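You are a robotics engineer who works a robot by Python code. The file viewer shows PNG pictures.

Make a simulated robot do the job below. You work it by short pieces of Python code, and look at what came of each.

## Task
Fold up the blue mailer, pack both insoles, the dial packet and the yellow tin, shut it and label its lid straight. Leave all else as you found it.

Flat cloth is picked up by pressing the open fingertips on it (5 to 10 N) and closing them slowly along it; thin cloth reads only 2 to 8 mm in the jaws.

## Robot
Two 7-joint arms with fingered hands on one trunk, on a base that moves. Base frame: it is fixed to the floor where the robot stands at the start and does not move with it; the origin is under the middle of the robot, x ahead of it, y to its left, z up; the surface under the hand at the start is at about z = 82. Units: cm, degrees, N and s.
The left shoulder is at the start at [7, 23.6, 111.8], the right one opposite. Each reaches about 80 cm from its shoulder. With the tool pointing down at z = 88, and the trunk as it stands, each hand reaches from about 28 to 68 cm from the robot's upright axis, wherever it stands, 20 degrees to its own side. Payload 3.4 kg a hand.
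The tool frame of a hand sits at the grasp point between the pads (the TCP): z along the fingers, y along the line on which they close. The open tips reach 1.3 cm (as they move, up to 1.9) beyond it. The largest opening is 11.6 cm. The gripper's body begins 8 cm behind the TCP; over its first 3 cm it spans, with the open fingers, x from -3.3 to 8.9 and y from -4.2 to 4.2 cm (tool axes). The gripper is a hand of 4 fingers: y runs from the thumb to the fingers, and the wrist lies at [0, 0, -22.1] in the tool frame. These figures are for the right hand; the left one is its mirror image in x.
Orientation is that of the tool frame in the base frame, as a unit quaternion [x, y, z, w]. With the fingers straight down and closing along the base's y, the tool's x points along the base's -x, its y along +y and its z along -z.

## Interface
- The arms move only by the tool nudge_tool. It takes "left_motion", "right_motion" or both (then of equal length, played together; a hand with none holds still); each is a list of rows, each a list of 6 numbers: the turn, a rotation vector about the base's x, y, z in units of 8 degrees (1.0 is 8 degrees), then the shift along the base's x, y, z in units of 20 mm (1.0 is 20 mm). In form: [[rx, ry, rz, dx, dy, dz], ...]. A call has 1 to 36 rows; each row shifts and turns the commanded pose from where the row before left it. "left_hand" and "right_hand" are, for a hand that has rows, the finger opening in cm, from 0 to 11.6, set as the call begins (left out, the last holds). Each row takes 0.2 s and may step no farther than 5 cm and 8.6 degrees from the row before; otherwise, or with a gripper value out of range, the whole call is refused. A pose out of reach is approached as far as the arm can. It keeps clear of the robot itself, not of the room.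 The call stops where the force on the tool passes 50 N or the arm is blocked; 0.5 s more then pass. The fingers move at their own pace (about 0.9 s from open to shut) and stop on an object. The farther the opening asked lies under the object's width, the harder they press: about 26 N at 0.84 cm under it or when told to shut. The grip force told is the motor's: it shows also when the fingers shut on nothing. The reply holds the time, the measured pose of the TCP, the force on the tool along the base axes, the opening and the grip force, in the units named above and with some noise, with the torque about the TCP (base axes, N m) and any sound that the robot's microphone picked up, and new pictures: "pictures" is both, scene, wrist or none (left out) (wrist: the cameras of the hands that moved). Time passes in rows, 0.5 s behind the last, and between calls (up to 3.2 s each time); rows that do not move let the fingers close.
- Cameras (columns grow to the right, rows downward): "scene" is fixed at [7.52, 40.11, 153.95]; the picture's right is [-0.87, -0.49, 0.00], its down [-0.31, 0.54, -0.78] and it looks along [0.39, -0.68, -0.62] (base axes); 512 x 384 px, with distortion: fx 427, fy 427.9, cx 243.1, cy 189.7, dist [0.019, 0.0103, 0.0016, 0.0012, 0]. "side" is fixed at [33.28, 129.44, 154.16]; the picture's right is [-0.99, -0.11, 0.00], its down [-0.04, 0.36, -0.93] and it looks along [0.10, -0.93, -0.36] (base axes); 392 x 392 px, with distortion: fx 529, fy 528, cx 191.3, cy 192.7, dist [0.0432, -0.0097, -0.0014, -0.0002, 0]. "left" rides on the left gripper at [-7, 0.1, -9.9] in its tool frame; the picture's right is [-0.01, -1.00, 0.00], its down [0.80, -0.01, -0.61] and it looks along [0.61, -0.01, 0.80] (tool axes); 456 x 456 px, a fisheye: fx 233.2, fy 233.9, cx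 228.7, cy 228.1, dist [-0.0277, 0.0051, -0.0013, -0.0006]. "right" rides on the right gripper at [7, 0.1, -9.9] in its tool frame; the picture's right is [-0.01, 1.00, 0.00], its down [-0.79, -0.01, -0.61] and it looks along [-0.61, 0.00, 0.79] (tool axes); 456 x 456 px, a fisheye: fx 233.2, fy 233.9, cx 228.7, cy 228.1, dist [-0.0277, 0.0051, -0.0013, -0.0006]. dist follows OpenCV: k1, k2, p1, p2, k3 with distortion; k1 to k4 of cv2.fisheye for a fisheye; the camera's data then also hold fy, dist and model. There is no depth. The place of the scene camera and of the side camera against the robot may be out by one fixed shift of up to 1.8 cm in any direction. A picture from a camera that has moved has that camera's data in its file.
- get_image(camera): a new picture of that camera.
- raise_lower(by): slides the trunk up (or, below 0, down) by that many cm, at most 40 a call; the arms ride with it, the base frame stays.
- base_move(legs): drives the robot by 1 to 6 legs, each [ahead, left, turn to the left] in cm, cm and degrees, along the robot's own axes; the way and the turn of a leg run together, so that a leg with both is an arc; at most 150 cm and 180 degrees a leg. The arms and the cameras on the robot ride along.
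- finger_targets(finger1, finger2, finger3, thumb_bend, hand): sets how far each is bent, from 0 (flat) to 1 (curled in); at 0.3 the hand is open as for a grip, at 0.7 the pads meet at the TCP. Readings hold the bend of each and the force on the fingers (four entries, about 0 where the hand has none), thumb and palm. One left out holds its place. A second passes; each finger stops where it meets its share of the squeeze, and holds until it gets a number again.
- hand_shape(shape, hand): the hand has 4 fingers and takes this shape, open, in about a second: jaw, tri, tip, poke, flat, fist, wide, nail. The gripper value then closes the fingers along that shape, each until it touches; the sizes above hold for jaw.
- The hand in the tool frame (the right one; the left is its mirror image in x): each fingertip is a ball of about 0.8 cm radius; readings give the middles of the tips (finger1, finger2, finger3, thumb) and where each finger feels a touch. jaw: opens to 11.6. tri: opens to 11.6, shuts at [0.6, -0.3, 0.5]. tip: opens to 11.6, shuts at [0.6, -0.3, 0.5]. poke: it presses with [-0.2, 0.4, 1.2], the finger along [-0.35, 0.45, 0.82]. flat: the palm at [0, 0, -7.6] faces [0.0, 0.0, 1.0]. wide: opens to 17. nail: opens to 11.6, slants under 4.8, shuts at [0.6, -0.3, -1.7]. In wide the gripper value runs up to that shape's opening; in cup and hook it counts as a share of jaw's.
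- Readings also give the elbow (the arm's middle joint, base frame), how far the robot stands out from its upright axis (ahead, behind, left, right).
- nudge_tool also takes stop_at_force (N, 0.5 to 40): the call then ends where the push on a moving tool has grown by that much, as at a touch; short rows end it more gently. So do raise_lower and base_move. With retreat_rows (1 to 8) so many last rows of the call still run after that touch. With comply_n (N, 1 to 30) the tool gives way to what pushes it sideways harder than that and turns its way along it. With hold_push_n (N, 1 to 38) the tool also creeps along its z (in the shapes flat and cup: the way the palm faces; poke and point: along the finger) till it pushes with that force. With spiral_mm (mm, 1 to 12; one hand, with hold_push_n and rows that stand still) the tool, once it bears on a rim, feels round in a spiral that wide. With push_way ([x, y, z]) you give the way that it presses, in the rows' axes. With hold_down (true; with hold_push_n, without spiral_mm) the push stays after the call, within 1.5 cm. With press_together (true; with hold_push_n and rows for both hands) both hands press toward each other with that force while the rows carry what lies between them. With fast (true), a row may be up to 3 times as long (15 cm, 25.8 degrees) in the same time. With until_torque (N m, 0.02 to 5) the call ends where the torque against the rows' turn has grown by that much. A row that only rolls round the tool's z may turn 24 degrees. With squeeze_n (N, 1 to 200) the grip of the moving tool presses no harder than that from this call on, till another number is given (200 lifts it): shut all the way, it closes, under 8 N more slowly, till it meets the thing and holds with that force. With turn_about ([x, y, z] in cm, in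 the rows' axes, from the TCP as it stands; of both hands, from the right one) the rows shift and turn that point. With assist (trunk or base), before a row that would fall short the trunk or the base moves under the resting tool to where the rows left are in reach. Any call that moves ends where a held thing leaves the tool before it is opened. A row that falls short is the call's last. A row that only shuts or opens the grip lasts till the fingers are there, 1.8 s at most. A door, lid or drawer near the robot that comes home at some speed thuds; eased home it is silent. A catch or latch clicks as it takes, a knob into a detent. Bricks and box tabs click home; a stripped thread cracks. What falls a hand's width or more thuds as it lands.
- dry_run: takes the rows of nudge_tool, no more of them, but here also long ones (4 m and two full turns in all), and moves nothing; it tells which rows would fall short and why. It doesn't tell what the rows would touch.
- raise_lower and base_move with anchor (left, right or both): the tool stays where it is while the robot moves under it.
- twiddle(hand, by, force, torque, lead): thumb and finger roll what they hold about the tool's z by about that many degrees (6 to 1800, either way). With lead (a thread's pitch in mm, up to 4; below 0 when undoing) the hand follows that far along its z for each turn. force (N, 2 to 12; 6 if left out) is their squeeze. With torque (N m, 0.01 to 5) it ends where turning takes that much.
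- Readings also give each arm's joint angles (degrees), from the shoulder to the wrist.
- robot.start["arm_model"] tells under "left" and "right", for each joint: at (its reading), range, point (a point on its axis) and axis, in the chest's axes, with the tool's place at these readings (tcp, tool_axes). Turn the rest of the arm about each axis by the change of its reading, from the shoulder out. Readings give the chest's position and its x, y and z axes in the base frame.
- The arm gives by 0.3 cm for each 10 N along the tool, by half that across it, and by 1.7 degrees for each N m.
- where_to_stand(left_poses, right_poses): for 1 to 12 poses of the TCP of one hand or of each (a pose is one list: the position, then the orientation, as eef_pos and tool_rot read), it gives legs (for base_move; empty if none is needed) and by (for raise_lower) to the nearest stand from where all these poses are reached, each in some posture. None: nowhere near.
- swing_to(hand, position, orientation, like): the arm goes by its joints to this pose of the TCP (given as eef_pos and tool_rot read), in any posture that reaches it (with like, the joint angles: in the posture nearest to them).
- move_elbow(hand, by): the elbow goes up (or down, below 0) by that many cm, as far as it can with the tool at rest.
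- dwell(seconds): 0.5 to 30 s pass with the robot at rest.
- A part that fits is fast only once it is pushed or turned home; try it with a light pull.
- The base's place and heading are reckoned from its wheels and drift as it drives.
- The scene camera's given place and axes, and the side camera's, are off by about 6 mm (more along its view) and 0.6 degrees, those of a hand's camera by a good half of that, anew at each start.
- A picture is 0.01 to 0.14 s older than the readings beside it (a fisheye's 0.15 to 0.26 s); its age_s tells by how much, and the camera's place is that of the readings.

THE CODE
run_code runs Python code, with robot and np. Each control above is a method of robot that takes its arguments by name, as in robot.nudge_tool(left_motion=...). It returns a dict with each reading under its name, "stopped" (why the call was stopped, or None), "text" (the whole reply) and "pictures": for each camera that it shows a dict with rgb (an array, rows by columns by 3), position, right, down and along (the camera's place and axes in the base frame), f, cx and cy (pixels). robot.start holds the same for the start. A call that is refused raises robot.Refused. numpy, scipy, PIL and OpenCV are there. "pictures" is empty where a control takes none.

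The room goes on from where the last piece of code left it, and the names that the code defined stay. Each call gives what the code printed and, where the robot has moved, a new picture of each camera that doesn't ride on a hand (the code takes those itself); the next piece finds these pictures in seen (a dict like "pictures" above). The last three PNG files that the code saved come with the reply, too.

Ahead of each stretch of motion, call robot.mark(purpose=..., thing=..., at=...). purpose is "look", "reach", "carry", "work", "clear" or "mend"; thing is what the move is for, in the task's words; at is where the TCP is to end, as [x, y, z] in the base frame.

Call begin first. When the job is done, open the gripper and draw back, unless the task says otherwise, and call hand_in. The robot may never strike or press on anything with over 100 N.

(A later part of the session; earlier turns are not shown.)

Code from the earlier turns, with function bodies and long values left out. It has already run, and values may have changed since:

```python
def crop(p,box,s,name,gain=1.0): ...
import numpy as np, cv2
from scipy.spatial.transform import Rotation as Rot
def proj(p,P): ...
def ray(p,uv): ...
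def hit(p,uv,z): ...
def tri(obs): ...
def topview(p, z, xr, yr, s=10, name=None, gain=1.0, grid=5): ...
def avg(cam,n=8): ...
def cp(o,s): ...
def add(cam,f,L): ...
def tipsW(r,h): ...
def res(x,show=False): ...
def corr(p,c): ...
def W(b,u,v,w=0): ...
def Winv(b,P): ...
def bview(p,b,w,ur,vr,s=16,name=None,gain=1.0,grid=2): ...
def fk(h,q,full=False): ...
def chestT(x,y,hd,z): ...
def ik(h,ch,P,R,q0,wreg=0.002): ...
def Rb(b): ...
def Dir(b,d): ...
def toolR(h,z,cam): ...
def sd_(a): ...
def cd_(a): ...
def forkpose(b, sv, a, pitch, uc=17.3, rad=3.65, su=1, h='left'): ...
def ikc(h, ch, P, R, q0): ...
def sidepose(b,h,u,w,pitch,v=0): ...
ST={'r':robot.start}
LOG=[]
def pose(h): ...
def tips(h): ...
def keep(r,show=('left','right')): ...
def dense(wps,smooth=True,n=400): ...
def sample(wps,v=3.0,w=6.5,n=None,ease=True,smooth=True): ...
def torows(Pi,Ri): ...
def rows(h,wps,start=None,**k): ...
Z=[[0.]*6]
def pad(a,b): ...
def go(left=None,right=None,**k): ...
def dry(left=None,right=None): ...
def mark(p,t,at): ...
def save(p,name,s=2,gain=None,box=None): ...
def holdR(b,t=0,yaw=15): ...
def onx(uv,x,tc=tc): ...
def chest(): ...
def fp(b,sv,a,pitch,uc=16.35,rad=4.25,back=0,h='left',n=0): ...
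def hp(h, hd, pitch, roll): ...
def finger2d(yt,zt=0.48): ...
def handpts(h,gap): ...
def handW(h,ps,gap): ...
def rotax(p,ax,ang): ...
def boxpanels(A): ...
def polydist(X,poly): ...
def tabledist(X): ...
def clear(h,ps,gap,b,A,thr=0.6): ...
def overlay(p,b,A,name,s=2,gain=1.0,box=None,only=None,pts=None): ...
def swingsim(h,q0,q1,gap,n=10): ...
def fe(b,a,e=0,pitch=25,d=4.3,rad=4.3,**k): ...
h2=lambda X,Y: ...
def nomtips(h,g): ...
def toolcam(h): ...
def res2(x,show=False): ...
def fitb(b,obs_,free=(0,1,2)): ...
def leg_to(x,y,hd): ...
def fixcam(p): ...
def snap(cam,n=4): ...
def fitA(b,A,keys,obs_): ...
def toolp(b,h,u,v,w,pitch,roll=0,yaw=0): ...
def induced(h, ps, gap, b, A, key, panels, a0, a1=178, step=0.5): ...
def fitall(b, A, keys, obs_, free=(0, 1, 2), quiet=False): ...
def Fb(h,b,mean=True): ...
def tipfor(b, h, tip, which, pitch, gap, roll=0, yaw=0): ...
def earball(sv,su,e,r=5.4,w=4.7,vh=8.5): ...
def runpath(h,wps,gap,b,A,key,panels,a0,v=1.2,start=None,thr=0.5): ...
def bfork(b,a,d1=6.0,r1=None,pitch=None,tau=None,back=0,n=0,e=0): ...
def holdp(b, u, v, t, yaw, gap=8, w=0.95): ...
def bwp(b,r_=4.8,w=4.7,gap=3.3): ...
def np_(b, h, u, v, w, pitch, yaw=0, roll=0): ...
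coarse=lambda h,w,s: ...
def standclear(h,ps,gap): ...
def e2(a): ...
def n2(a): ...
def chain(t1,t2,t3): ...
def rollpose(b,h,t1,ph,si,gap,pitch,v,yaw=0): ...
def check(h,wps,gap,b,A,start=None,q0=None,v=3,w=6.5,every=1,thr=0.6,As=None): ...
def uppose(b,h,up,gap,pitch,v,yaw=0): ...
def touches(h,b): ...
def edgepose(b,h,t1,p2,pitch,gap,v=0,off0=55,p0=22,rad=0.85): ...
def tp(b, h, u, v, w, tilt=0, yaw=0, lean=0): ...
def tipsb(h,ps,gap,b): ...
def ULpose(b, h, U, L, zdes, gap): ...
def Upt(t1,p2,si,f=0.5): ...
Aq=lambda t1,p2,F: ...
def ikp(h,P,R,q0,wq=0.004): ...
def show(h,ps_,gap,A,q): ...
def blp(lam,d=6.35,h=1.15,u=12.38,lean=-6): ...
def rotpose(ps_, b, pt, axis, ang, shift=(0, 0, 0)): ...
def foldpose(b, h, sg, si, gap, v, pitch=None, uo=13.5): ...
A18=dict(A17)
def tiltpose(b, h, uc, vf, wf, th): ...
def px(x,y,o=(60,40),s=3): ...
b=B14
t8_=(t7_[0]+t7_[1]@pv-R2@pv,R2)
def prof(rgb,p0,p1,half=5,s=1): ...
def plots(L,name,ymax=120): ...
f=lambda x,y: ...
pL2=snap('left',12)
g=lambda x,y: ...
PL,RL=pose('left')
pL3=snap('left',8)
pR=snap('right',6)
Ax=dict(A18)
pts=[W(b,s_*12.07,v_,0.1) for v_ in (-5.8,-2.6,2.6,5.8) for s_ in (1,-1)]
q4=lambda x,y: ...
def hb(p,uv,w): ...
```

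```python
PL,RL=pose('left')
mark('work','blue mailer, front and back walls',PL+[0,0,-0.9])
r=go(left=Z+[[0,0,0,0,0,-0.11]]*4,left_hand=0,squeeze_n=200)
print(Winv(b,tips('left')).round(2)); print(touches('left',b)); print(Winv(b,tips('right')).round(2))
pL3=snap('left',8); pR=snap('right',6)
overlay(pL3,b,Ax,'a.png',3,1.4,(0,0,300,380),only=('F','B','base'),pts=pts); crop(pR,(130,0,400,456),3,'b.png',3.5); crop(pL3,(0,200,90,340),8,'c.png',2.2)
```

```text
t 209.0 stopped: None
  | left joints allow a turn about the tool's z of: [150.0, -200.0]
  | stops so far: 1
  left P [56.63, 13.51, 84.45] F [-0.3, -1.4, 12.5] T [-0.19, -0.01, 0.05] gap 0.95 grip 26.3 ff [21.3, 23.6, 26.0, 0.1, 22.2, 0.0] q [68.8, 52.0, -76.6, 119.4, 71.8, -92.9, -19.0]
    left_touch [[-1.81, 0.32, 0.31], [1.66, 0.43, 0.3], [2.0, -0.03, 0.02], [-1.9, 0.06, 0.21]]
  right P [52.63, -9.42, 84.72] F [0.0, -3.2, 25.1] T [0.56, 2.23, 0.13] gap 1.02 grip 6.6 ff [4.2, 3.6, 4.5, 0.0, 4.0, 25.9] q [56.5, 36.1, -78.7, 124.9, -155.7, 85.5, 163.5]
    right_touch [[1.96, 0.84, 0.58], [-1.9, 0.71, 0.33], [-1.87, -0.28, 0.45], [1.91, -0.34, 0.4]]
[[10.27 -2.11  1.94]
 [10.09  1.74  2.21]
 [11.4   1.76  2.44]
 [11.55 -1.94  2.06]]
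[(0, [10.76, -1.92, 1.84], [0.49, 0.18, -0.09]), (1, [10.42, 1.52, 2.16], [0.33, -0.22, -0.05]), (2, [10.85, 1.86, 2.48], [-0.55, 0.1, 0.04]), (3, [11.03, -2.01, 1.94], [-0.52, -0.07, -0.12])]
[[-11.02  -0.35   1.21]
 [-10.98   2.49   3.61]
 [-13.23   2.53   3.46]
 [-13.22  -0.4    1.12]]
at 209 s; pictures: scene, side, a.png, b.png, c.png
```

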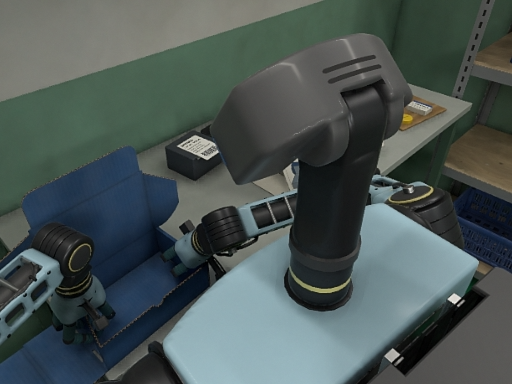

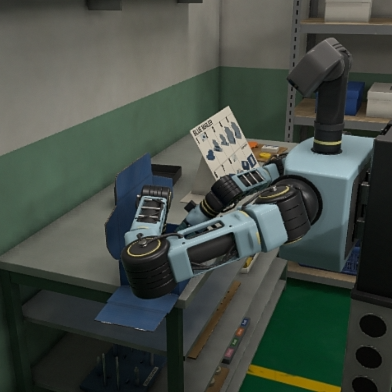

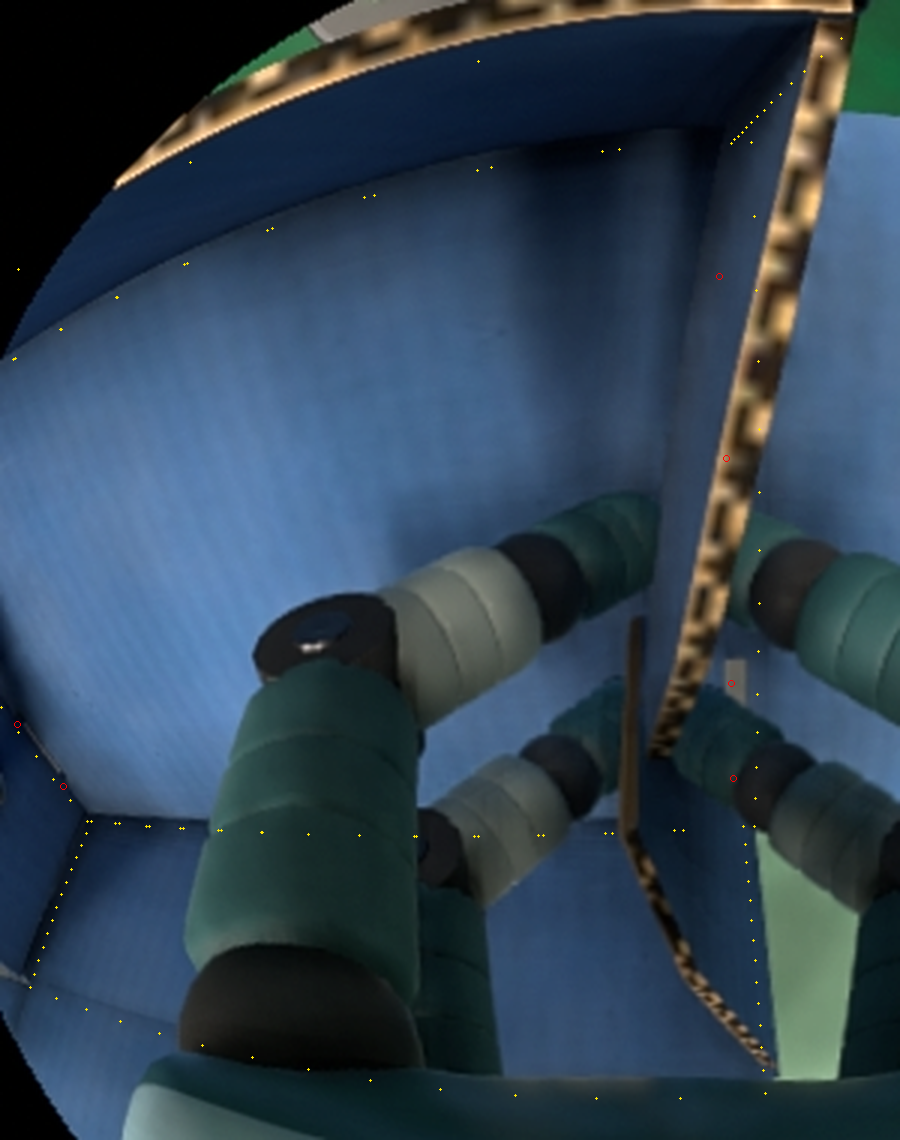

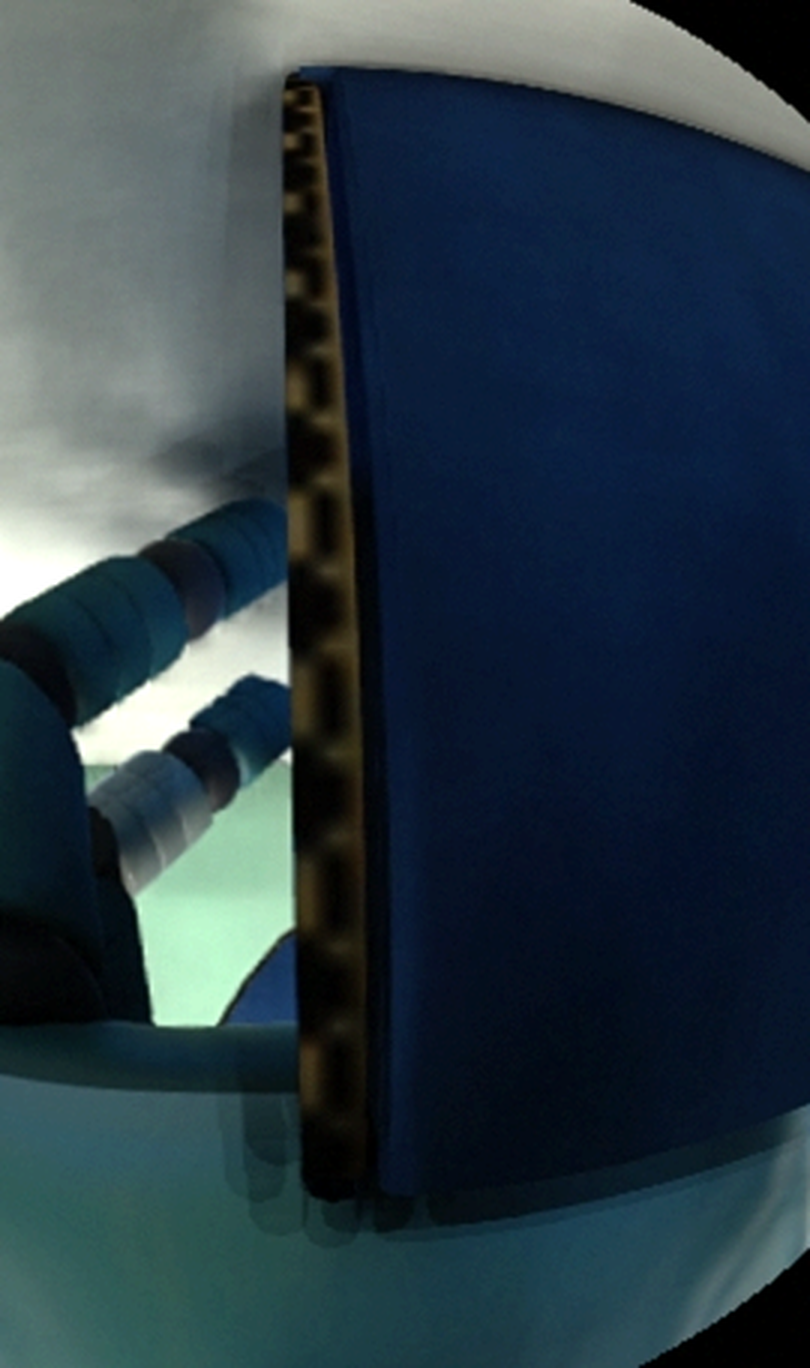

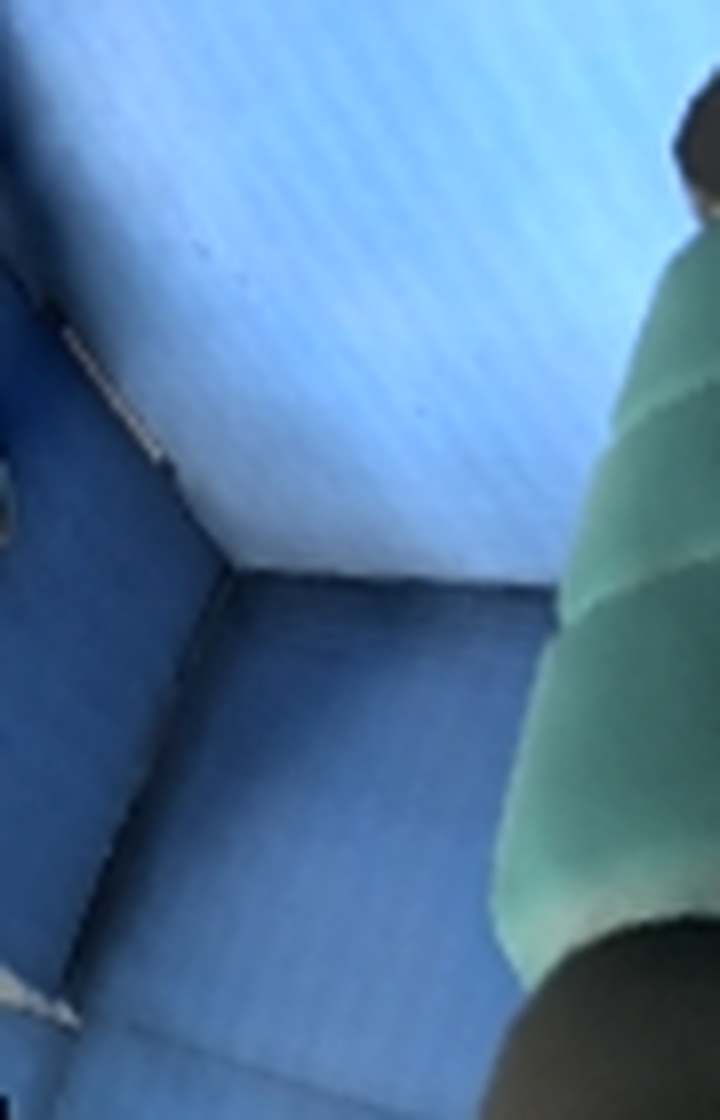

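```python
def rot_tool(ps,pv,axis,ang):
    R2=ps[1]@Rot.from_rotvec(np.array(axis,float)*np.radians(ang)).as_matrix(); pv=np.array(pv,float)
    return ps[0]+ps[1]@pv-R2@pv,R2
def rot_world(ps,pv,axis,ang):
    R2=Rot.from_rotvec(np.array(axis,float)*np.radians(ang)).as_matrix()@ps[1]; pv=np.array(pv,float)
    return ps[0]+ps[1]@pv-R2@pv,R2
uax=Dir(b,np.array([1.,0,0])); print(uax)
x1=rot_world(t8_,(2.5,0,-8.3),uax,-3.5); x2=rot_tool(x1,(0,0.17,0.4),(1,0,0),8.5)
t9_=(x2[0]+[0,0,-0.2],x2[1])
for nm,ps in (('t8',t8_),('x1',x1),('t9',t9_)):
    print(nm,[Winv(b,ps[0]+ps[1]@np.array(x)).round(2).tolist() for x in ([2.5,0,-8.43],[1.9,1.2,.3],[1.9,-.9,.3],[-1.9,1.2,.3],[1.9,-2.8,-7.75],[6,0,-9.3])])
up=lambda ps,d:(ps[0]+[0,0,d],ps[1])
mid=sample([t8_,t9_],n=2,ease=False); m_=(mid[0][1],mid[1][1].as_matrix())
rr=rows('right',[up(t8_,0.6)],start=t8_,n=1)+rows('right',[up(m_,1.1)],start=up(t8_,0.6),n=1)+rows('right',[up(t9_,1.2)],start=up(m_,1.1),n=1)+rows('right',[t9_],start=up(t9_,1.2),n=5,ease=False)
print(np.round(rr,2)); dry(right=rr)
q,ep,er,el=ikc('right',chest(),t9_[0],t9_[1],np.array(ST['r']['right_joint angles'])); print(q.round(0),ep,er)
```

```text
[0.2134645  0.97695082 0.        ]
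t8 [[-12.2, -6.54, 6.4], [-11.0, -0.1, 0.48], [-13.1, -0.1, 0.48], [-11.0, 2.66, 3.09], [-15.0, -5.64, 6.32], [-12.2, -9.68, 4.62]]
x1 [[-12.2, -6.55, 6.39], [-11.0, 0.25, 0.88], [-13.1, 0.25, 0.88], [-11.0, 2.84, 3.66], [-15.0, -5.64, 6.37], [-12.2, -9.57, 4.43]]
t9 [[-10.89, -6.49, 6.14], [-11.0, 0.36, 0.57], [-13.07, 0.13, 0.78], [-11.0, 2.95, 3.35], [-13.76, -5.9, 6.41], [-10.76, -9.51, 4.17]]
[[ 0.    0.    0.    0.    0.    0.3 ]
 [-0.41 -0.13 -0.38  0.06  0.    0.32]
 [-0.41 -0.13 -0.38  0.06  0.    0.12]
 [ 0.    0.    0.    0.    0.   -0.12]
 [ 0.    0.    0.    0.    0.   -0.12]
 [ 0.    0.    0.    0.    0.   -0.12]
 [ 0.    0.    0.    0.    0.   -0.12]
 [ 0.    0.    0.    0.    0.   -0.12]]
dry [8] right hand would fall short: row 6 (row 6: joint 5, 7 at its end (1 is at the shoulder); short by 0.4 cm and 1.0 degrees; another posture of the arm reaches the last pose; with assist the robot looks for a place from which the rows are in reach)
right fingertips at the last pose, as now bent (base frame): [[52.5, -8.0, 82.6], [55.0, -8.5, 85.4], [54.4, -10.6, 85.6], [51.9, -10.1, 82.8]]
[  62.   30.  -88.  121. -164.   93.  172.] 0.2635453882937037 0.8777314498474365
at 209 s; pictures: scene, side
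```

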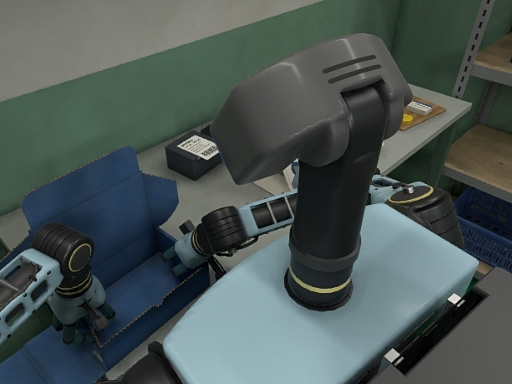

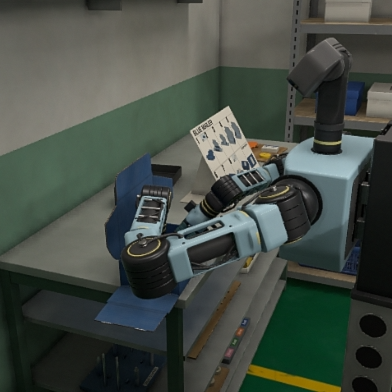

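```python
q0=np.array(ST['r']['right_joint angles'])
for dt,lam,yw in ((3.5,8.5,0),(2.5,8.5,0),(2.5,7.5,0),(2.5,8.5,2),(2.5,8.5,-2),(3,8,2),(3,8,3)):
    x1=rot_world(t8_,(2.5,0,-8.3),uax,-dt); x2=rot_tool(x1,(0,0.17,0.4),(1,0,0),lam); x2=rot_world(x2,(0,0.17,0.4),(0,0,1),yw); t=(x2[0]+[0,0,-0.2],x2[1])
    q,ep,er,el=ikc('right',chest(),t[0],t[1],q0)
    print(dt,lam,yw,q.round(0),round(ep,2),round(er,2),[Winv(b,t[0]+t[1]@np.array(x)).round(2).tolist() for x in ([2.5,0,-8.43],[1.9,1.2,.3],[-1.9,1.2,.3])],(Winv(b,t[0]+t[1][:,1])-Winv(b,t[0])).round(2))
    rr=rows('right',[up(t,1.2)],start=t8_,n=3)+rows('right',[t],start=up(t,1.2),n=5,ease=False); print(robot.dry_run(right_motion=rr)['text'].split('\n')[0][:150])
```

```text
3.5 8.5 0 [  62.   30.  -88.  121. -164.   93.  172.] 0.26 0.88 [[-10.89, -6.49, 6.14], [-11.0, 0.36, 0.57], [-11.0, 2.95, 3.35]] [ 0.99  0.11 -0.1 ]
right hand would fall short: row 6 (row 6: joint 5, 7 at its end (1 is at the shoulder); short by 0.4 cm and 1.0 degrees; another posture of the arm r
2.5 8.5 0 [  61.   30.  -88.  121. -164.   93.  172.] 0.08 0.28 [[-10.89, -6.49, 6.14], [-11.0, 0.26, 0.45], [-11.0, 2.9, 3.19]] [ 0.99  0.11 -0.1 ]
every row is in reach
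2.5 7.5 0 [  61.   31.  -88.  122. -164.   92.  172.] 0.05 0.16 [[-11.05, -6.51, 6.16], [-11.0, 0.25, 0.47], [-11.0, 2.89, 3.2]] [ 0.99  0.09 -0.09]
every row is in reach
2.5 8.5 2 [  62.   31.  -89.  122. -164.   91.  171.] 0.0 0.0 [[-11.17, -6.53, 6.14], [-11.04, 0.23, 0.45], [-10.95, 2.86, 3.19]] [ 0.99  0.07 -0.1 ]
every row is in reach
2.5 8.5 -2 [  60.   29.  -86.  120. -164.   96.  172.] 0.22 0.74 [[-10.61, -6.45, 6.14], [-10.95, 0.3, 0.45], [-11.04, 2.94, 3.19]] [ 0.98  0.14 -0.1 ]
right hand would fall short: row 7 (row 7: joint 5, 7 at its end (1 is at the shoulder); short by 0.4 cm and 1.0 degrees; another posture of the arm r
3 8 2 [  62.   32.  -90.  122. -164.   91.  172.] 0.03 0.08 [[-11.25, -6.53, 6.15], [-11.04, 0.27, 0.52], [-10.95, 2.88, 3.28]] [ 0.99  0.07 -0.1 ]
every row is in reach
3 8 3 [  63.   32.  -90.  123. -164.   90.  172.] 0.0 0.0 [[-11.39, -6.55, 6.15], [-11.06, 0.25, 0.52], [-10.93, 2.86, 3.28]] [ 0.99  0.05 -0.1 ]
every row is in reach
at 209 s; pictures: scene, side
```

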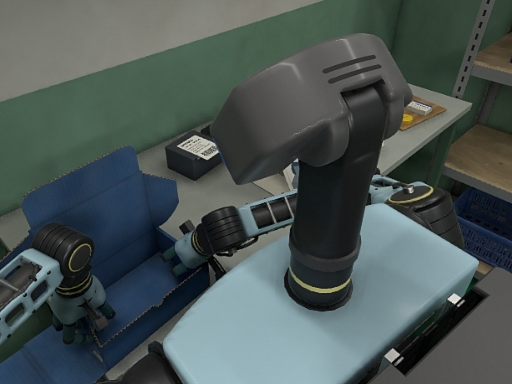

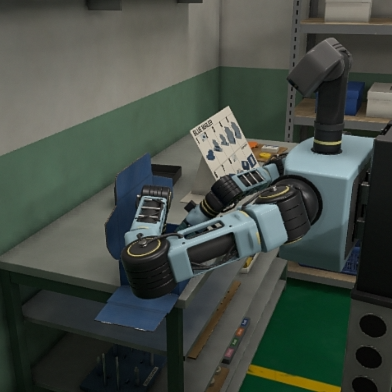

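```python
x1=rot_world(t8_,(2.5,0,-8.3),uax,-2.5); x2=rot_tool(x1,(0,0.17,0.4),(1,0,0),9.5); x2=rot_world(x2,(0,0.17,0.4),(0,0,1),2); t9_=(x2[0]+[0,0,-0.2],x2[1])
mid=sample([t8_,t9_],n=2,ease=False); m_=(mid[0][1],mid[1][1].as_matrix())
rr=rows('right',[up(t8_,0.7)],start=t8_,n=1)+rows('right',[up(m_,1.2)],start=up(t8_,0.7),n=1)+rows('right',[up(t9_,1.3)],start=up(m_,1.2),n=1)+rows('right',[t9_],start=up(t9_,1.3),n=5,ease=False)
d_=dry(right=rr)
if 'every row' in d_['text']:
    mark('work','blue mailer, right tabs',t9_[0]+[0,0,0.8])
    r=go(right=rr,left=[[0,0,0,0,0,0.08]]*2)
    print(Winv(b,tips('right')).round(2)); print(touches('right',b))
    P_,R_=pose('right'); print(Winv(b,P_+R_@np.array([2.5,0,-8.43])).round(2))
    pL3=snap('left',8); pR=snap('right',6)
    crop(pR,(60,0,400,456),3,'b.png',3.0); crop(pL3,(0,200,90,340),8,'c.png',2.2)
```

```text
dry [8] every row is in reach
right fingertips at the last pose, as now bent (base frame): [[52.4, -8.0, 82.5], [54.9, -8.5, 85.2], [54.4, -10.6, 85.4], [51.8, -10.1, 82.7]]
t 211.2 stopped: None
  | left joints allow a turn about the tool's z of: [150.0, -200.0]
  | right joints allow a turn about the tool's z of: [0.0, -360.0]
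  | stops so far: 1
  left P [56.78, 13.66, 84.63] F [2.6, -1.3, 7.6] T [-0.16, 0.0, 0.08] gap 0.96 grip 25.6 ff [21.2, 22.4, 24.6, 0.0, 22.4, 0.1] q [68.9, 52.1, -76.4, 119.4, 72.0, -93.0, -19.1]
    left_touch [[-1.8, 0.43, 0.35], [1.75, 0.49, 0.4], [2.01, 0.0, 0.02], [-2.02, -0.01, 0.01]]
  right P [53.14, -9.17, 84.97] F [0.7, 2.4, 20.8] T [0.08, 0.43, -0.35] gap 1.05 grip 6.4 ff [9.2, 3.9, 5.5, 0.0, 4.1, 6.9] q [62.3, 29.9, -88.4, 122.5, -163.5, 94.3, 171.6]
    right_touch [[2.24, 1.13, 0.89], [-1.74, 0.62, 0.32], [-1.98, -0.45, 0.29], [1.93, -0.3, 0.26]]
[[-10.69   0.22   1.18]
 [-10.75   2.9    3.84]
 [-12.89   2.79   3.99]
 [-12.94   0.12   1.36]]
[(0, [-11.01, 0.47, 0.49], [-0.31, 0.25, -0.69]), (1, [-11.34, 2.79, 3.8], [-0.59, -0.11, -0.04]), (2, [-12.39, 2.85, 4.11], [0.51, 0.05, 0.13]), (3, [-12.33, 0.12, 1.31], [0.61, 0.0, -0.05])]
[-10.82  -6.45   6.83]
at 211 s; pictures: scene, side, b.png, c.png
```

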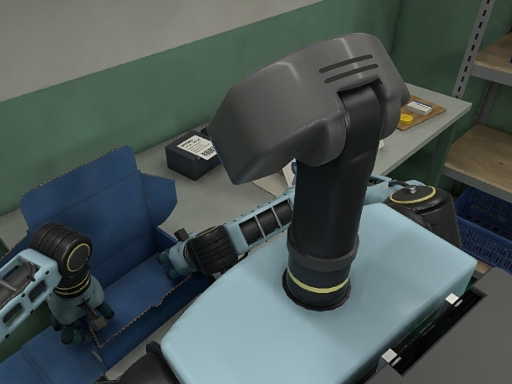

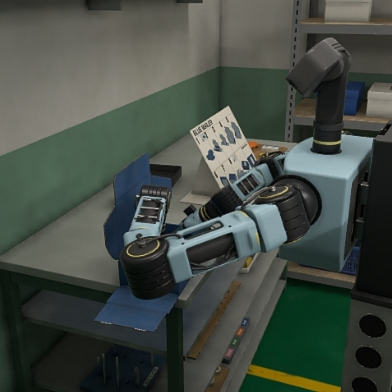

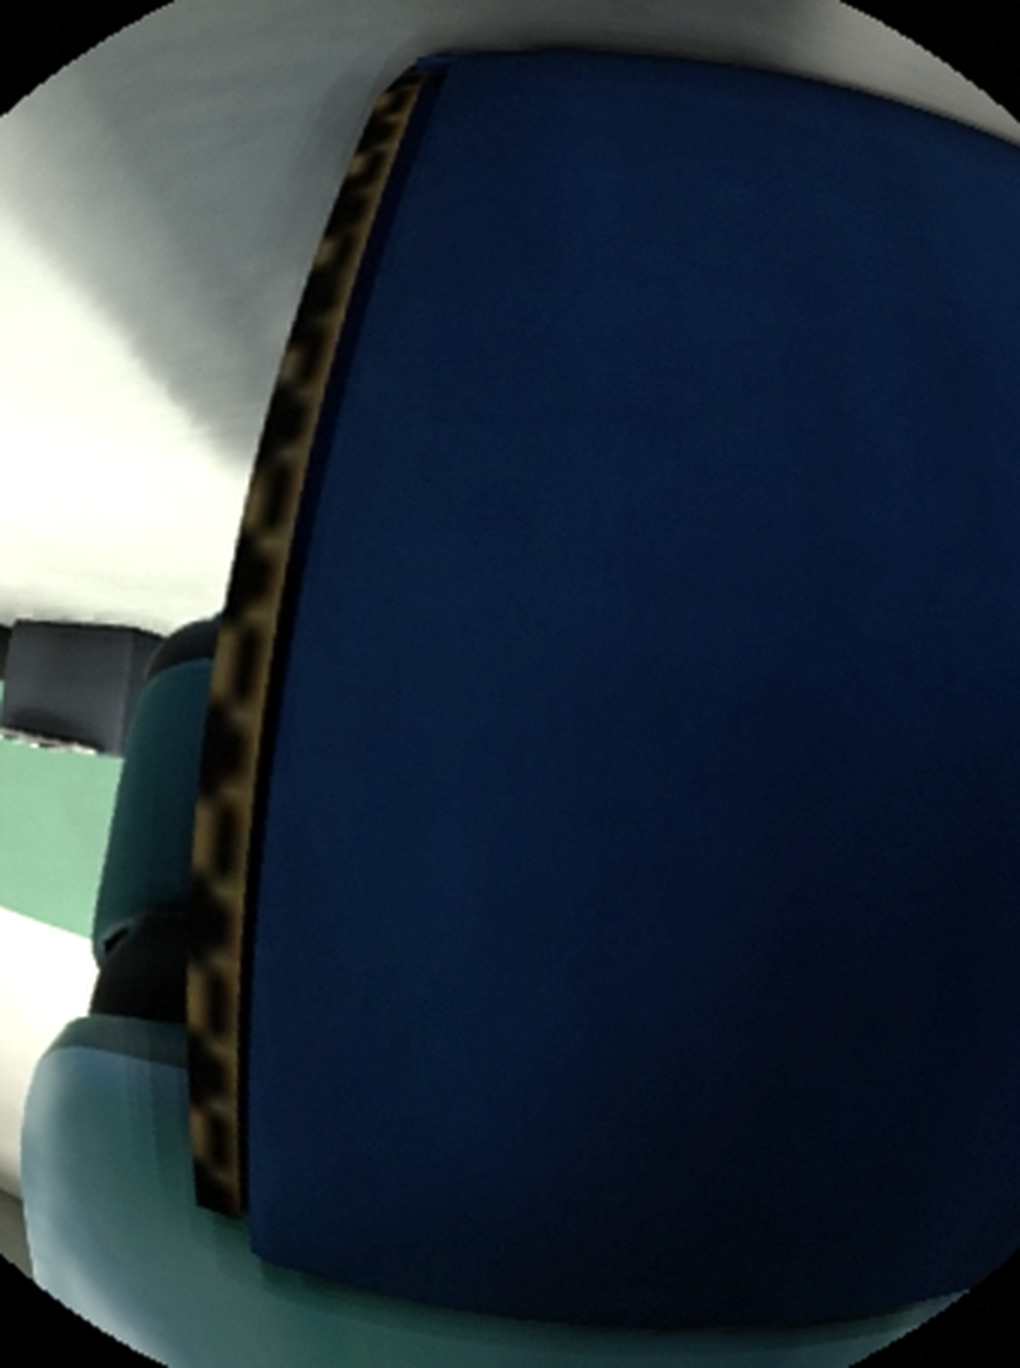

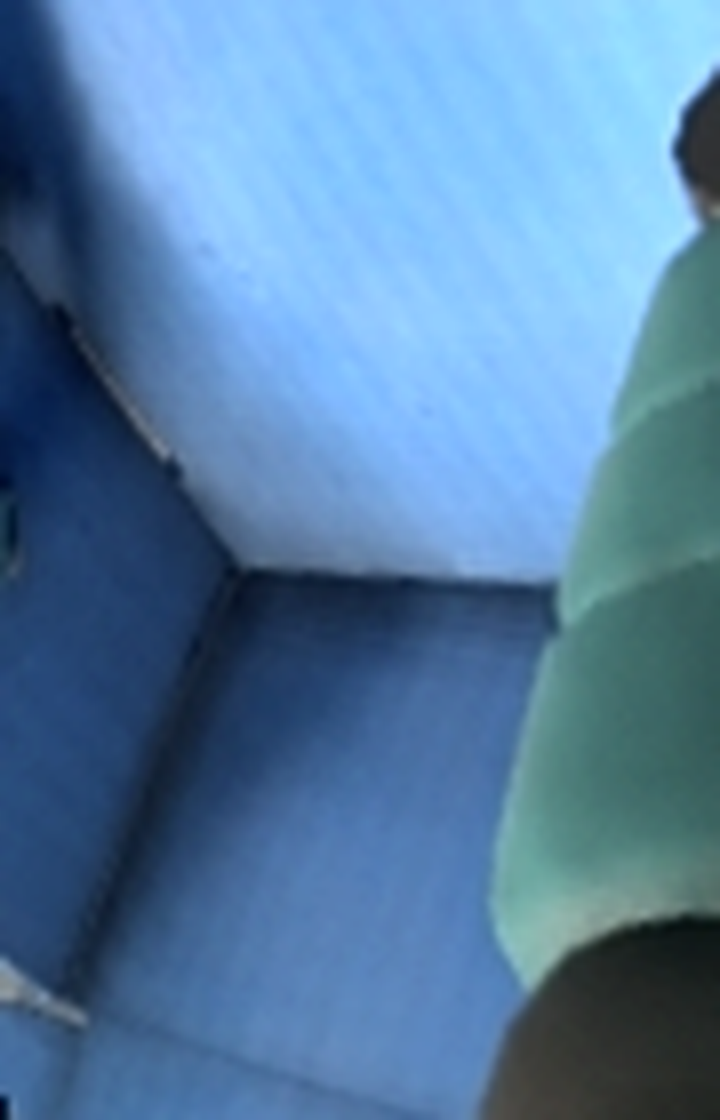

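```python
q0=np.array(ST['r']['right_joint angles']); ch=chest()
x1=rot_world(t9_,(1.9,0,0.3),uax,-4.0); t=(x1[0]+[0,0,0.25],x1[1])
print([Winv(b,t[0]+t[1]@np.array(x)).round(2).tolist() for x in ([2.5,0,-8.43],[1.9,1.2,.3],[-1.9,1.2,.3],[6,0,-9.3])])
for dz in (0,-3,-6,3,6):
    q,ep,er,el=ikc('right',(ch[0]+[0,0,dz],ch[1]),t[0],t[1],q0); print(dz,q.round(0),round(ep,2),round(er,2))
for yw in (2,4,6):
    x2=rot_world(t,(0,0.17,0.4),(0,0,1),yw); q,ep,er,el=ikc('right',ch,x2[0],x2[1],q0); print('yaw',yw,q.round(0),round(ep,2),round(er,2))
for a in (-3,3,-6,6):
    x2=rot_tool(t,(0,0.17,0.4),(0,0,1),a); q,ep,er,el=ikc('right',ch,x2[0],x2[1],q0); print('roll',a,q.round(0),round(ep,2),round(er,2),(Winv(b,x2[0]+x2[1][:,1])-Winv(b,x2[0])).round(2))
pL3=snap('left',12)
g2=lambda x,y:(x/8-.5,200+y/8-.5)
plots([[prof(pL2['rgb'],f(45,228),f(105,312)),prof(pL3['rgb'],g2(92,355),g2(152,440))],[prof(pL2['rgb'],f(145,372),f(180,422)),prof(pL3['rgb'],g2(190,497),g2(228,550))]],'a.png')
pS=snap('scene',8); crop(pS,(140,205,225,295),11,'b.png',2.0)
```

```text
[[-11.02, -6.89, 5.9], [-11.04, 0.25, 0.7], [-10.95, 2.69, 3.61], [-10.98, -9.8, 3.77]]
0 [  64.   31.  -90.  123. -164.   92.  172.] 0.82 2.71
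-3 [  65.   31.  -88.  126. -164.   96.  172.] 0.2 0.64
-6 [  64.   31.  -83.  128. -163.   99.  169.] 0.0 0.0
3 [  63.   31.  -92.  119. -164.   89.  172.] 1.38 4.72
6 [  62.   30.  -93.  115. -164.   85.  172.] 1.88 6.64
yaw 2 [  65.   32.  -91.  124. -164.   90.  172.] 0.7 2.33
yaw 4 [  66.   34.  -93.  124. -164.   88.  172.] 0.59 1.97
yaw 6 [  68.   35.  -95.  125. -164.   85.  172.] 0.5 1.64
roll -3 [  66.   31.  -93.  123. -164.   92.  172.] 0.56 1.87 [ 0.99  0.06 -0.15]
roll 3 [  62.   31.  -87.  123. -164.   92.  172.] 1.08 3.56 [ 0.99  0.13 -0.07]
roll -6 [  69.   31.  -96.  123. -164.   91.  172.] 0.31 1.03 [ 0.98  0.02 -0.19]
roll 6 [  59.   32.  -84.  123. -164.   93.  172.] 1.34 4.42 [ 0.99  0.16 -0.03]
at 211 s; pictures: a.png, b.png
```

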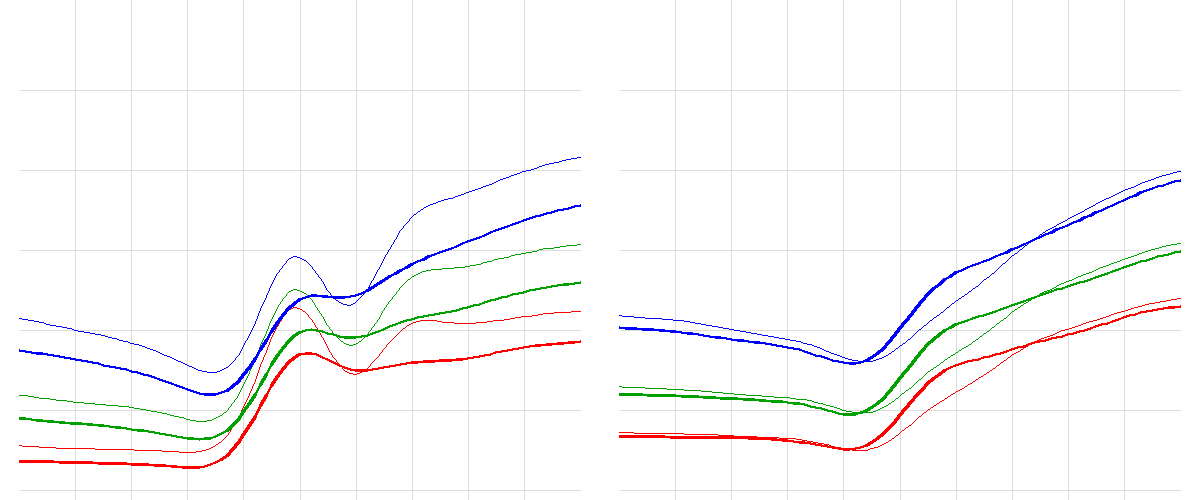

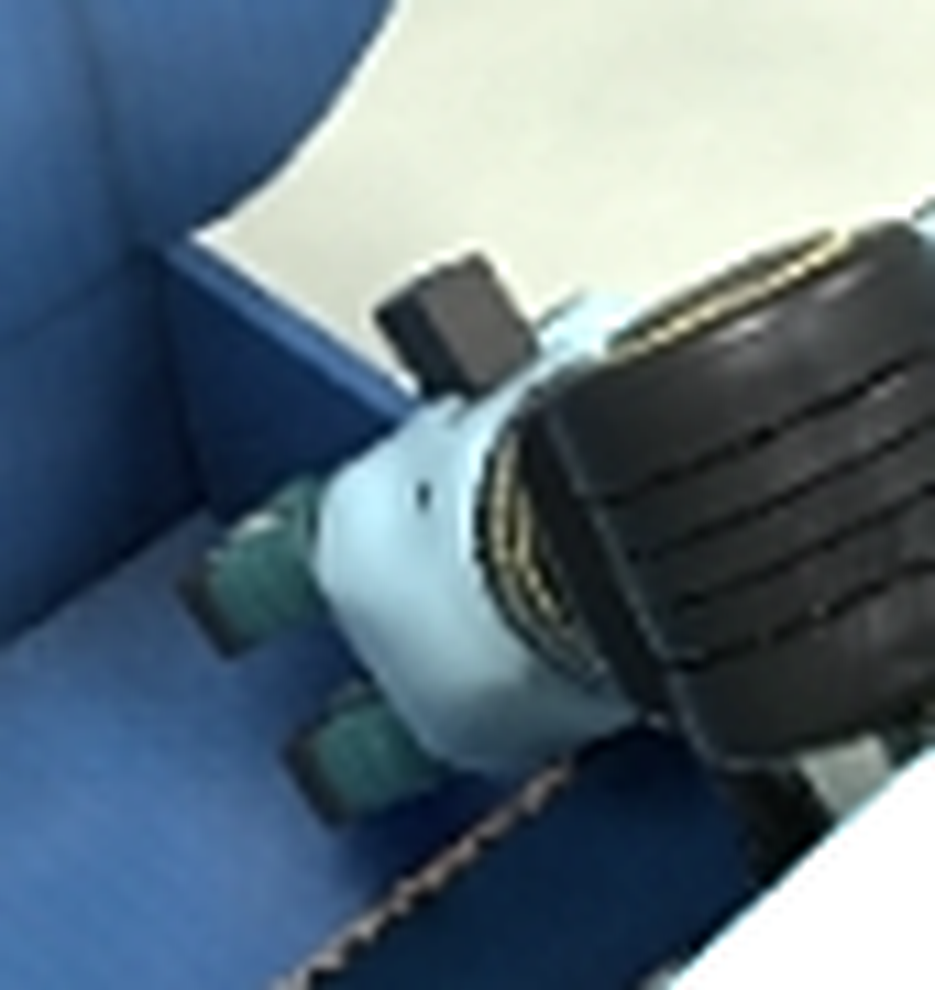

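```python
r=go(right=[[0,0,0,0,0,-0.05]]*2,right_hand=0,squeeze_n=200)
print(Winv(b,tips('right')).round(2)); print(touches('right',b))
P_,R_=pose('right'); print(Winv(b,P_+R_@np.array([2.5,0,-8.43])).round(2))
pL4=snap('left',12)
plots([[prof(pL3['rgb'],g2(92,355),g2(152,440)),prof(pL4['rgb'],g2(92,355),g2(152,440))],[prof(pL3['rgb'],g2(190,497),g2(228,550)),prof(pL4['rgb'],g2(190,497),g2(228,550))]],'a.png')
crop(pL4,(0,200,90,340),8,'c.png',2.2)
```

```text
t 212.3 stopped: None
  | right joints allow a turn about the tool's z of: [0.0, -360.0]
  | stops so far: 1
  left P [56.78, 13.66, 84.62] F [3.3, -0.4, 6.1] T [-0.18, 0.0, 0.04] gap 0.98 grip 25.7 ff [22.3, 22.4, 24.7, 0.0, 23.5, 0.1] q [68.8, 52.1, -76.5, 119.4, 71.9, -92.8, -19.1]
    left_touch [[-1.8, 0.4, 0.33], [1.74, 0.52, 0.39], [1.97, -0.05, 0.02], [-2.04, 0.08, 0.01]]
  right P [53.23, -9.28, 84.8] F [1.2, 0.0, 23.8] T [0.05, 0.45, -0.26] gap 1.1 grip 26.4 ff [25.0, 22.1, 22.7, 0.1, 24.1, 8.9] q [63.1, 29.8, -89.3, 122.2, -163.1, 93.9, 172.2]
    right_touch [[1.97, 0.75, 0.41], [-1.93, 0.61, 0.35], [-1.94, -0.39, 0.28], [1.8, -0.38, 0.22]]
[[-11.07   0.32   1.12]
 [-10.99   2.94   3.74]
 [-12.98   2.9    3.82]
 [-12.96   0.29   1.26]]
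[(0, [-11.4, 0.4, 0.89], [-0.33, 0.08, -0.23]), (1, [-11.44, 3.06, 3.74], [-0.44, 0.11, 0.0]), (2, [-12.41, 2.93, 3.92], [0.57, 0.02, 0.1]), (3, [-12.49, 0.28, 1.27], [0.47, -0.0, 0.02])]
[-10.9   -6.34   6.66]
at 212 s; pictures: scene, side, a.png, c.png
```

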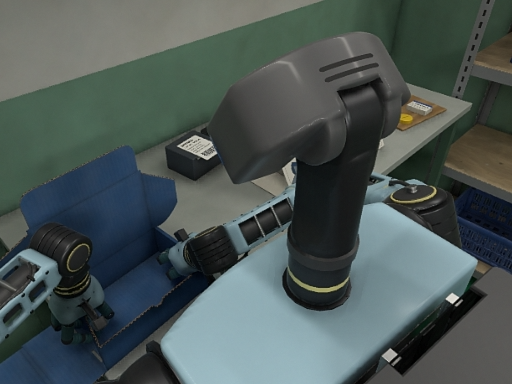

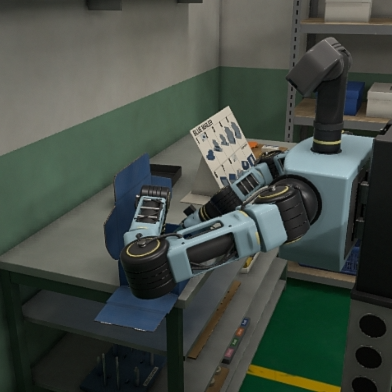

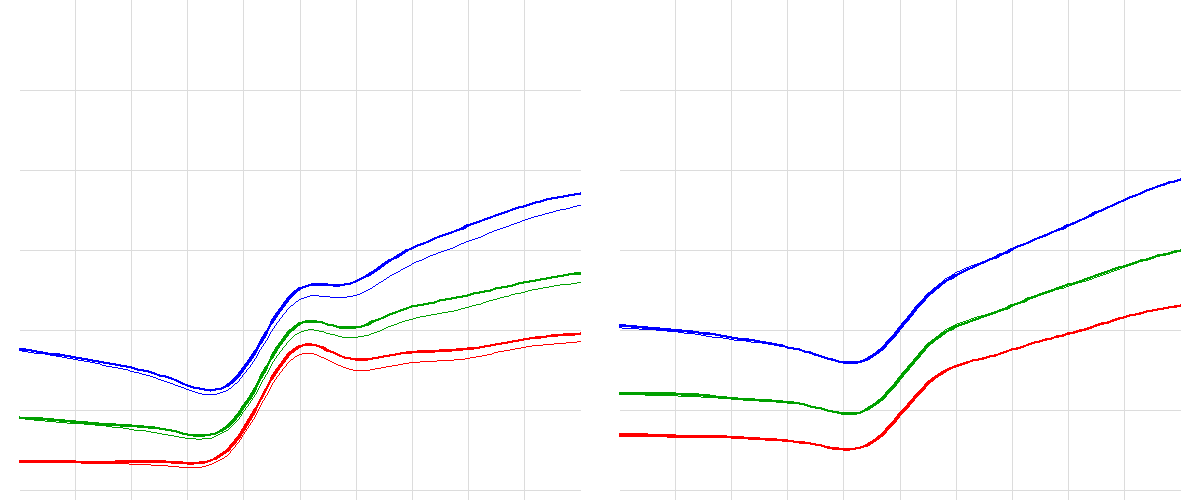

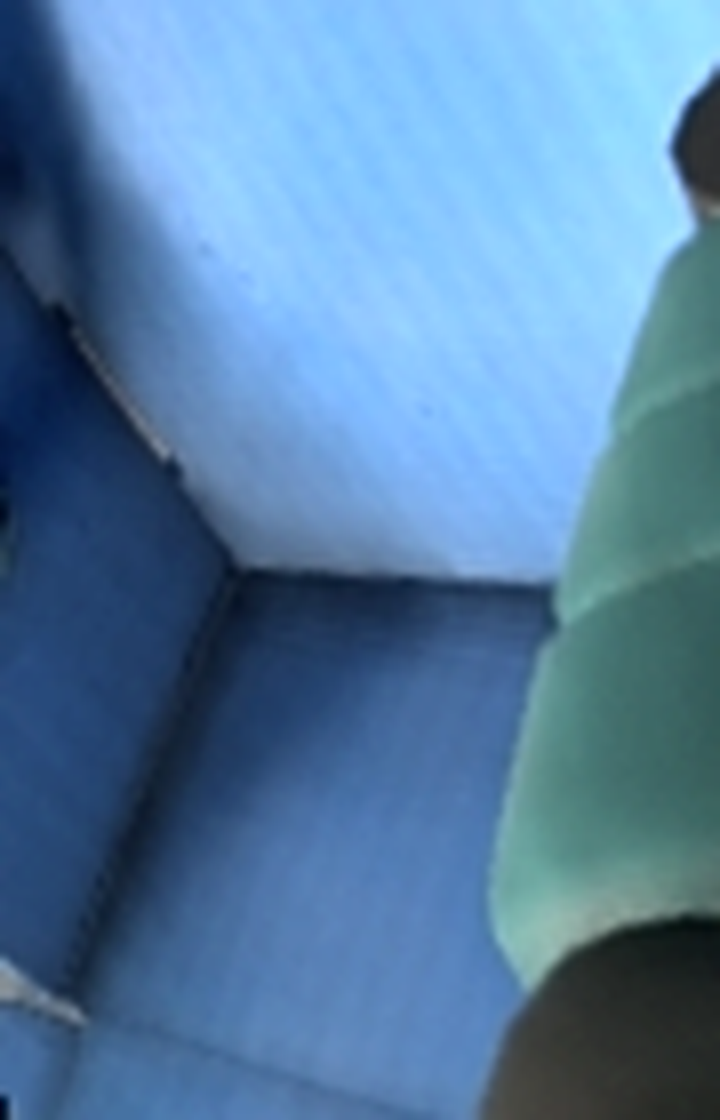

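```python
for L_ in LOG:
    t=L_['text'].lower()
    if any(k in t for k in ('click','sound','heard','thud','micro')): print(L_['clock'],[ln for ln in t.split('\n') if any(k in ln for k in ('click','sound','heard','thud','micro'))])
print(LOG[-2]['text']); 
pD=snap('side',8); crop(pD,(90,140,230,340),6,'a.png',1.6)
crop(pL4,(0,225,45,270),20,'b.png',2.6)
```

```text
clock: 211.2
left_eef_pos: [56.78, 13.66, 84.63]
left_tool_rot: [0.989, -0.138, 0.046, -0.005]
left_force: [2.6, -1.3, 7.6]
left_wrist_torque: [-0.16, 0.0, 0.08]
left_finger_gap: 0.96
left_grasp_force: 25.6
left_shape: jaw
left_bend: [0.7, 0.7, 0.73, 0.68]
left_finger forces: [21.2, 22.4, 24.6, 0.0, 22.4, 0.1]
left_fingertips: [[-1.84, 0.89, 0.3], [1.9, 0.96, 0.44], [1.94, -0.4, -0.03], [-1.87, -0.35, -0.04]]
left_touch: [[-1.8, 0.43, 0.35], [1.75, 0.49, 0.4], [2.01, 0.0, 0.02], [-2.02, -0.01, 0.01]]
left_joint angles: [68.9, 52.1, -76.4, 119.4, 72.0, -93.0, -19.1]
left_elbow: [50.49, 43.55, 105.4]
right_eef_pos: [53.14, -9.17, 84.97]
right_tool_rot: [0.115, 0.911, -0.111, 0.38]
right_force: [0.7, 2.4, 20.8]
right_wrist_torque: [0.08, 0.43, -0.35]
right_finger_gap: 1.05
right_grasp_force: 6.4
right_shape: jaw
right_bend: [0.68, 0.68, 0.69, 0.68]
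right_finger forces: [9.2, 3.9, 5.5, 0.0, 4.1, 6.9]
right_fingertips: [[1.91, 1.34, 0.19], [-1.86, 1.21, 0.29], [-1.84, -0.94, 0.41], [1.91, -0.91, 0.31]]
right_touch: [[2.24, 1.13, 0.89], [-1.74, 0.62, 0.32], [-1.98, -0.45, 0.29], [1.93, -0.3, 0.26]]
right_joint angles: [62.3, 29.9, -88.4, 122.5, -163.5, 94.3, 171.6]
right_elbow: [25.43, -30.55, 100.02]
left joints allow a turn about the tool's z of: [150.0, -200.0]
right joints allow a turn about the tool's z of: [0.0, -360.0]
trunk travel left (down, up): [-62.4, 31.6]
robot x, y, heading: [11.25, 12.66, -21.6]
stands out: [50.1, 26.3, 50.2, 40.3]
chest position: [11.14, 12.72, 111.72]
chest axes: [[0.9291, -0.3699, 0.0001], [0.3699, 0.9291, -0.0009], [0.0003, 0.0009, 1.0]]
stops so far: 1
at 212 s; pictures: a.png, b.png
```

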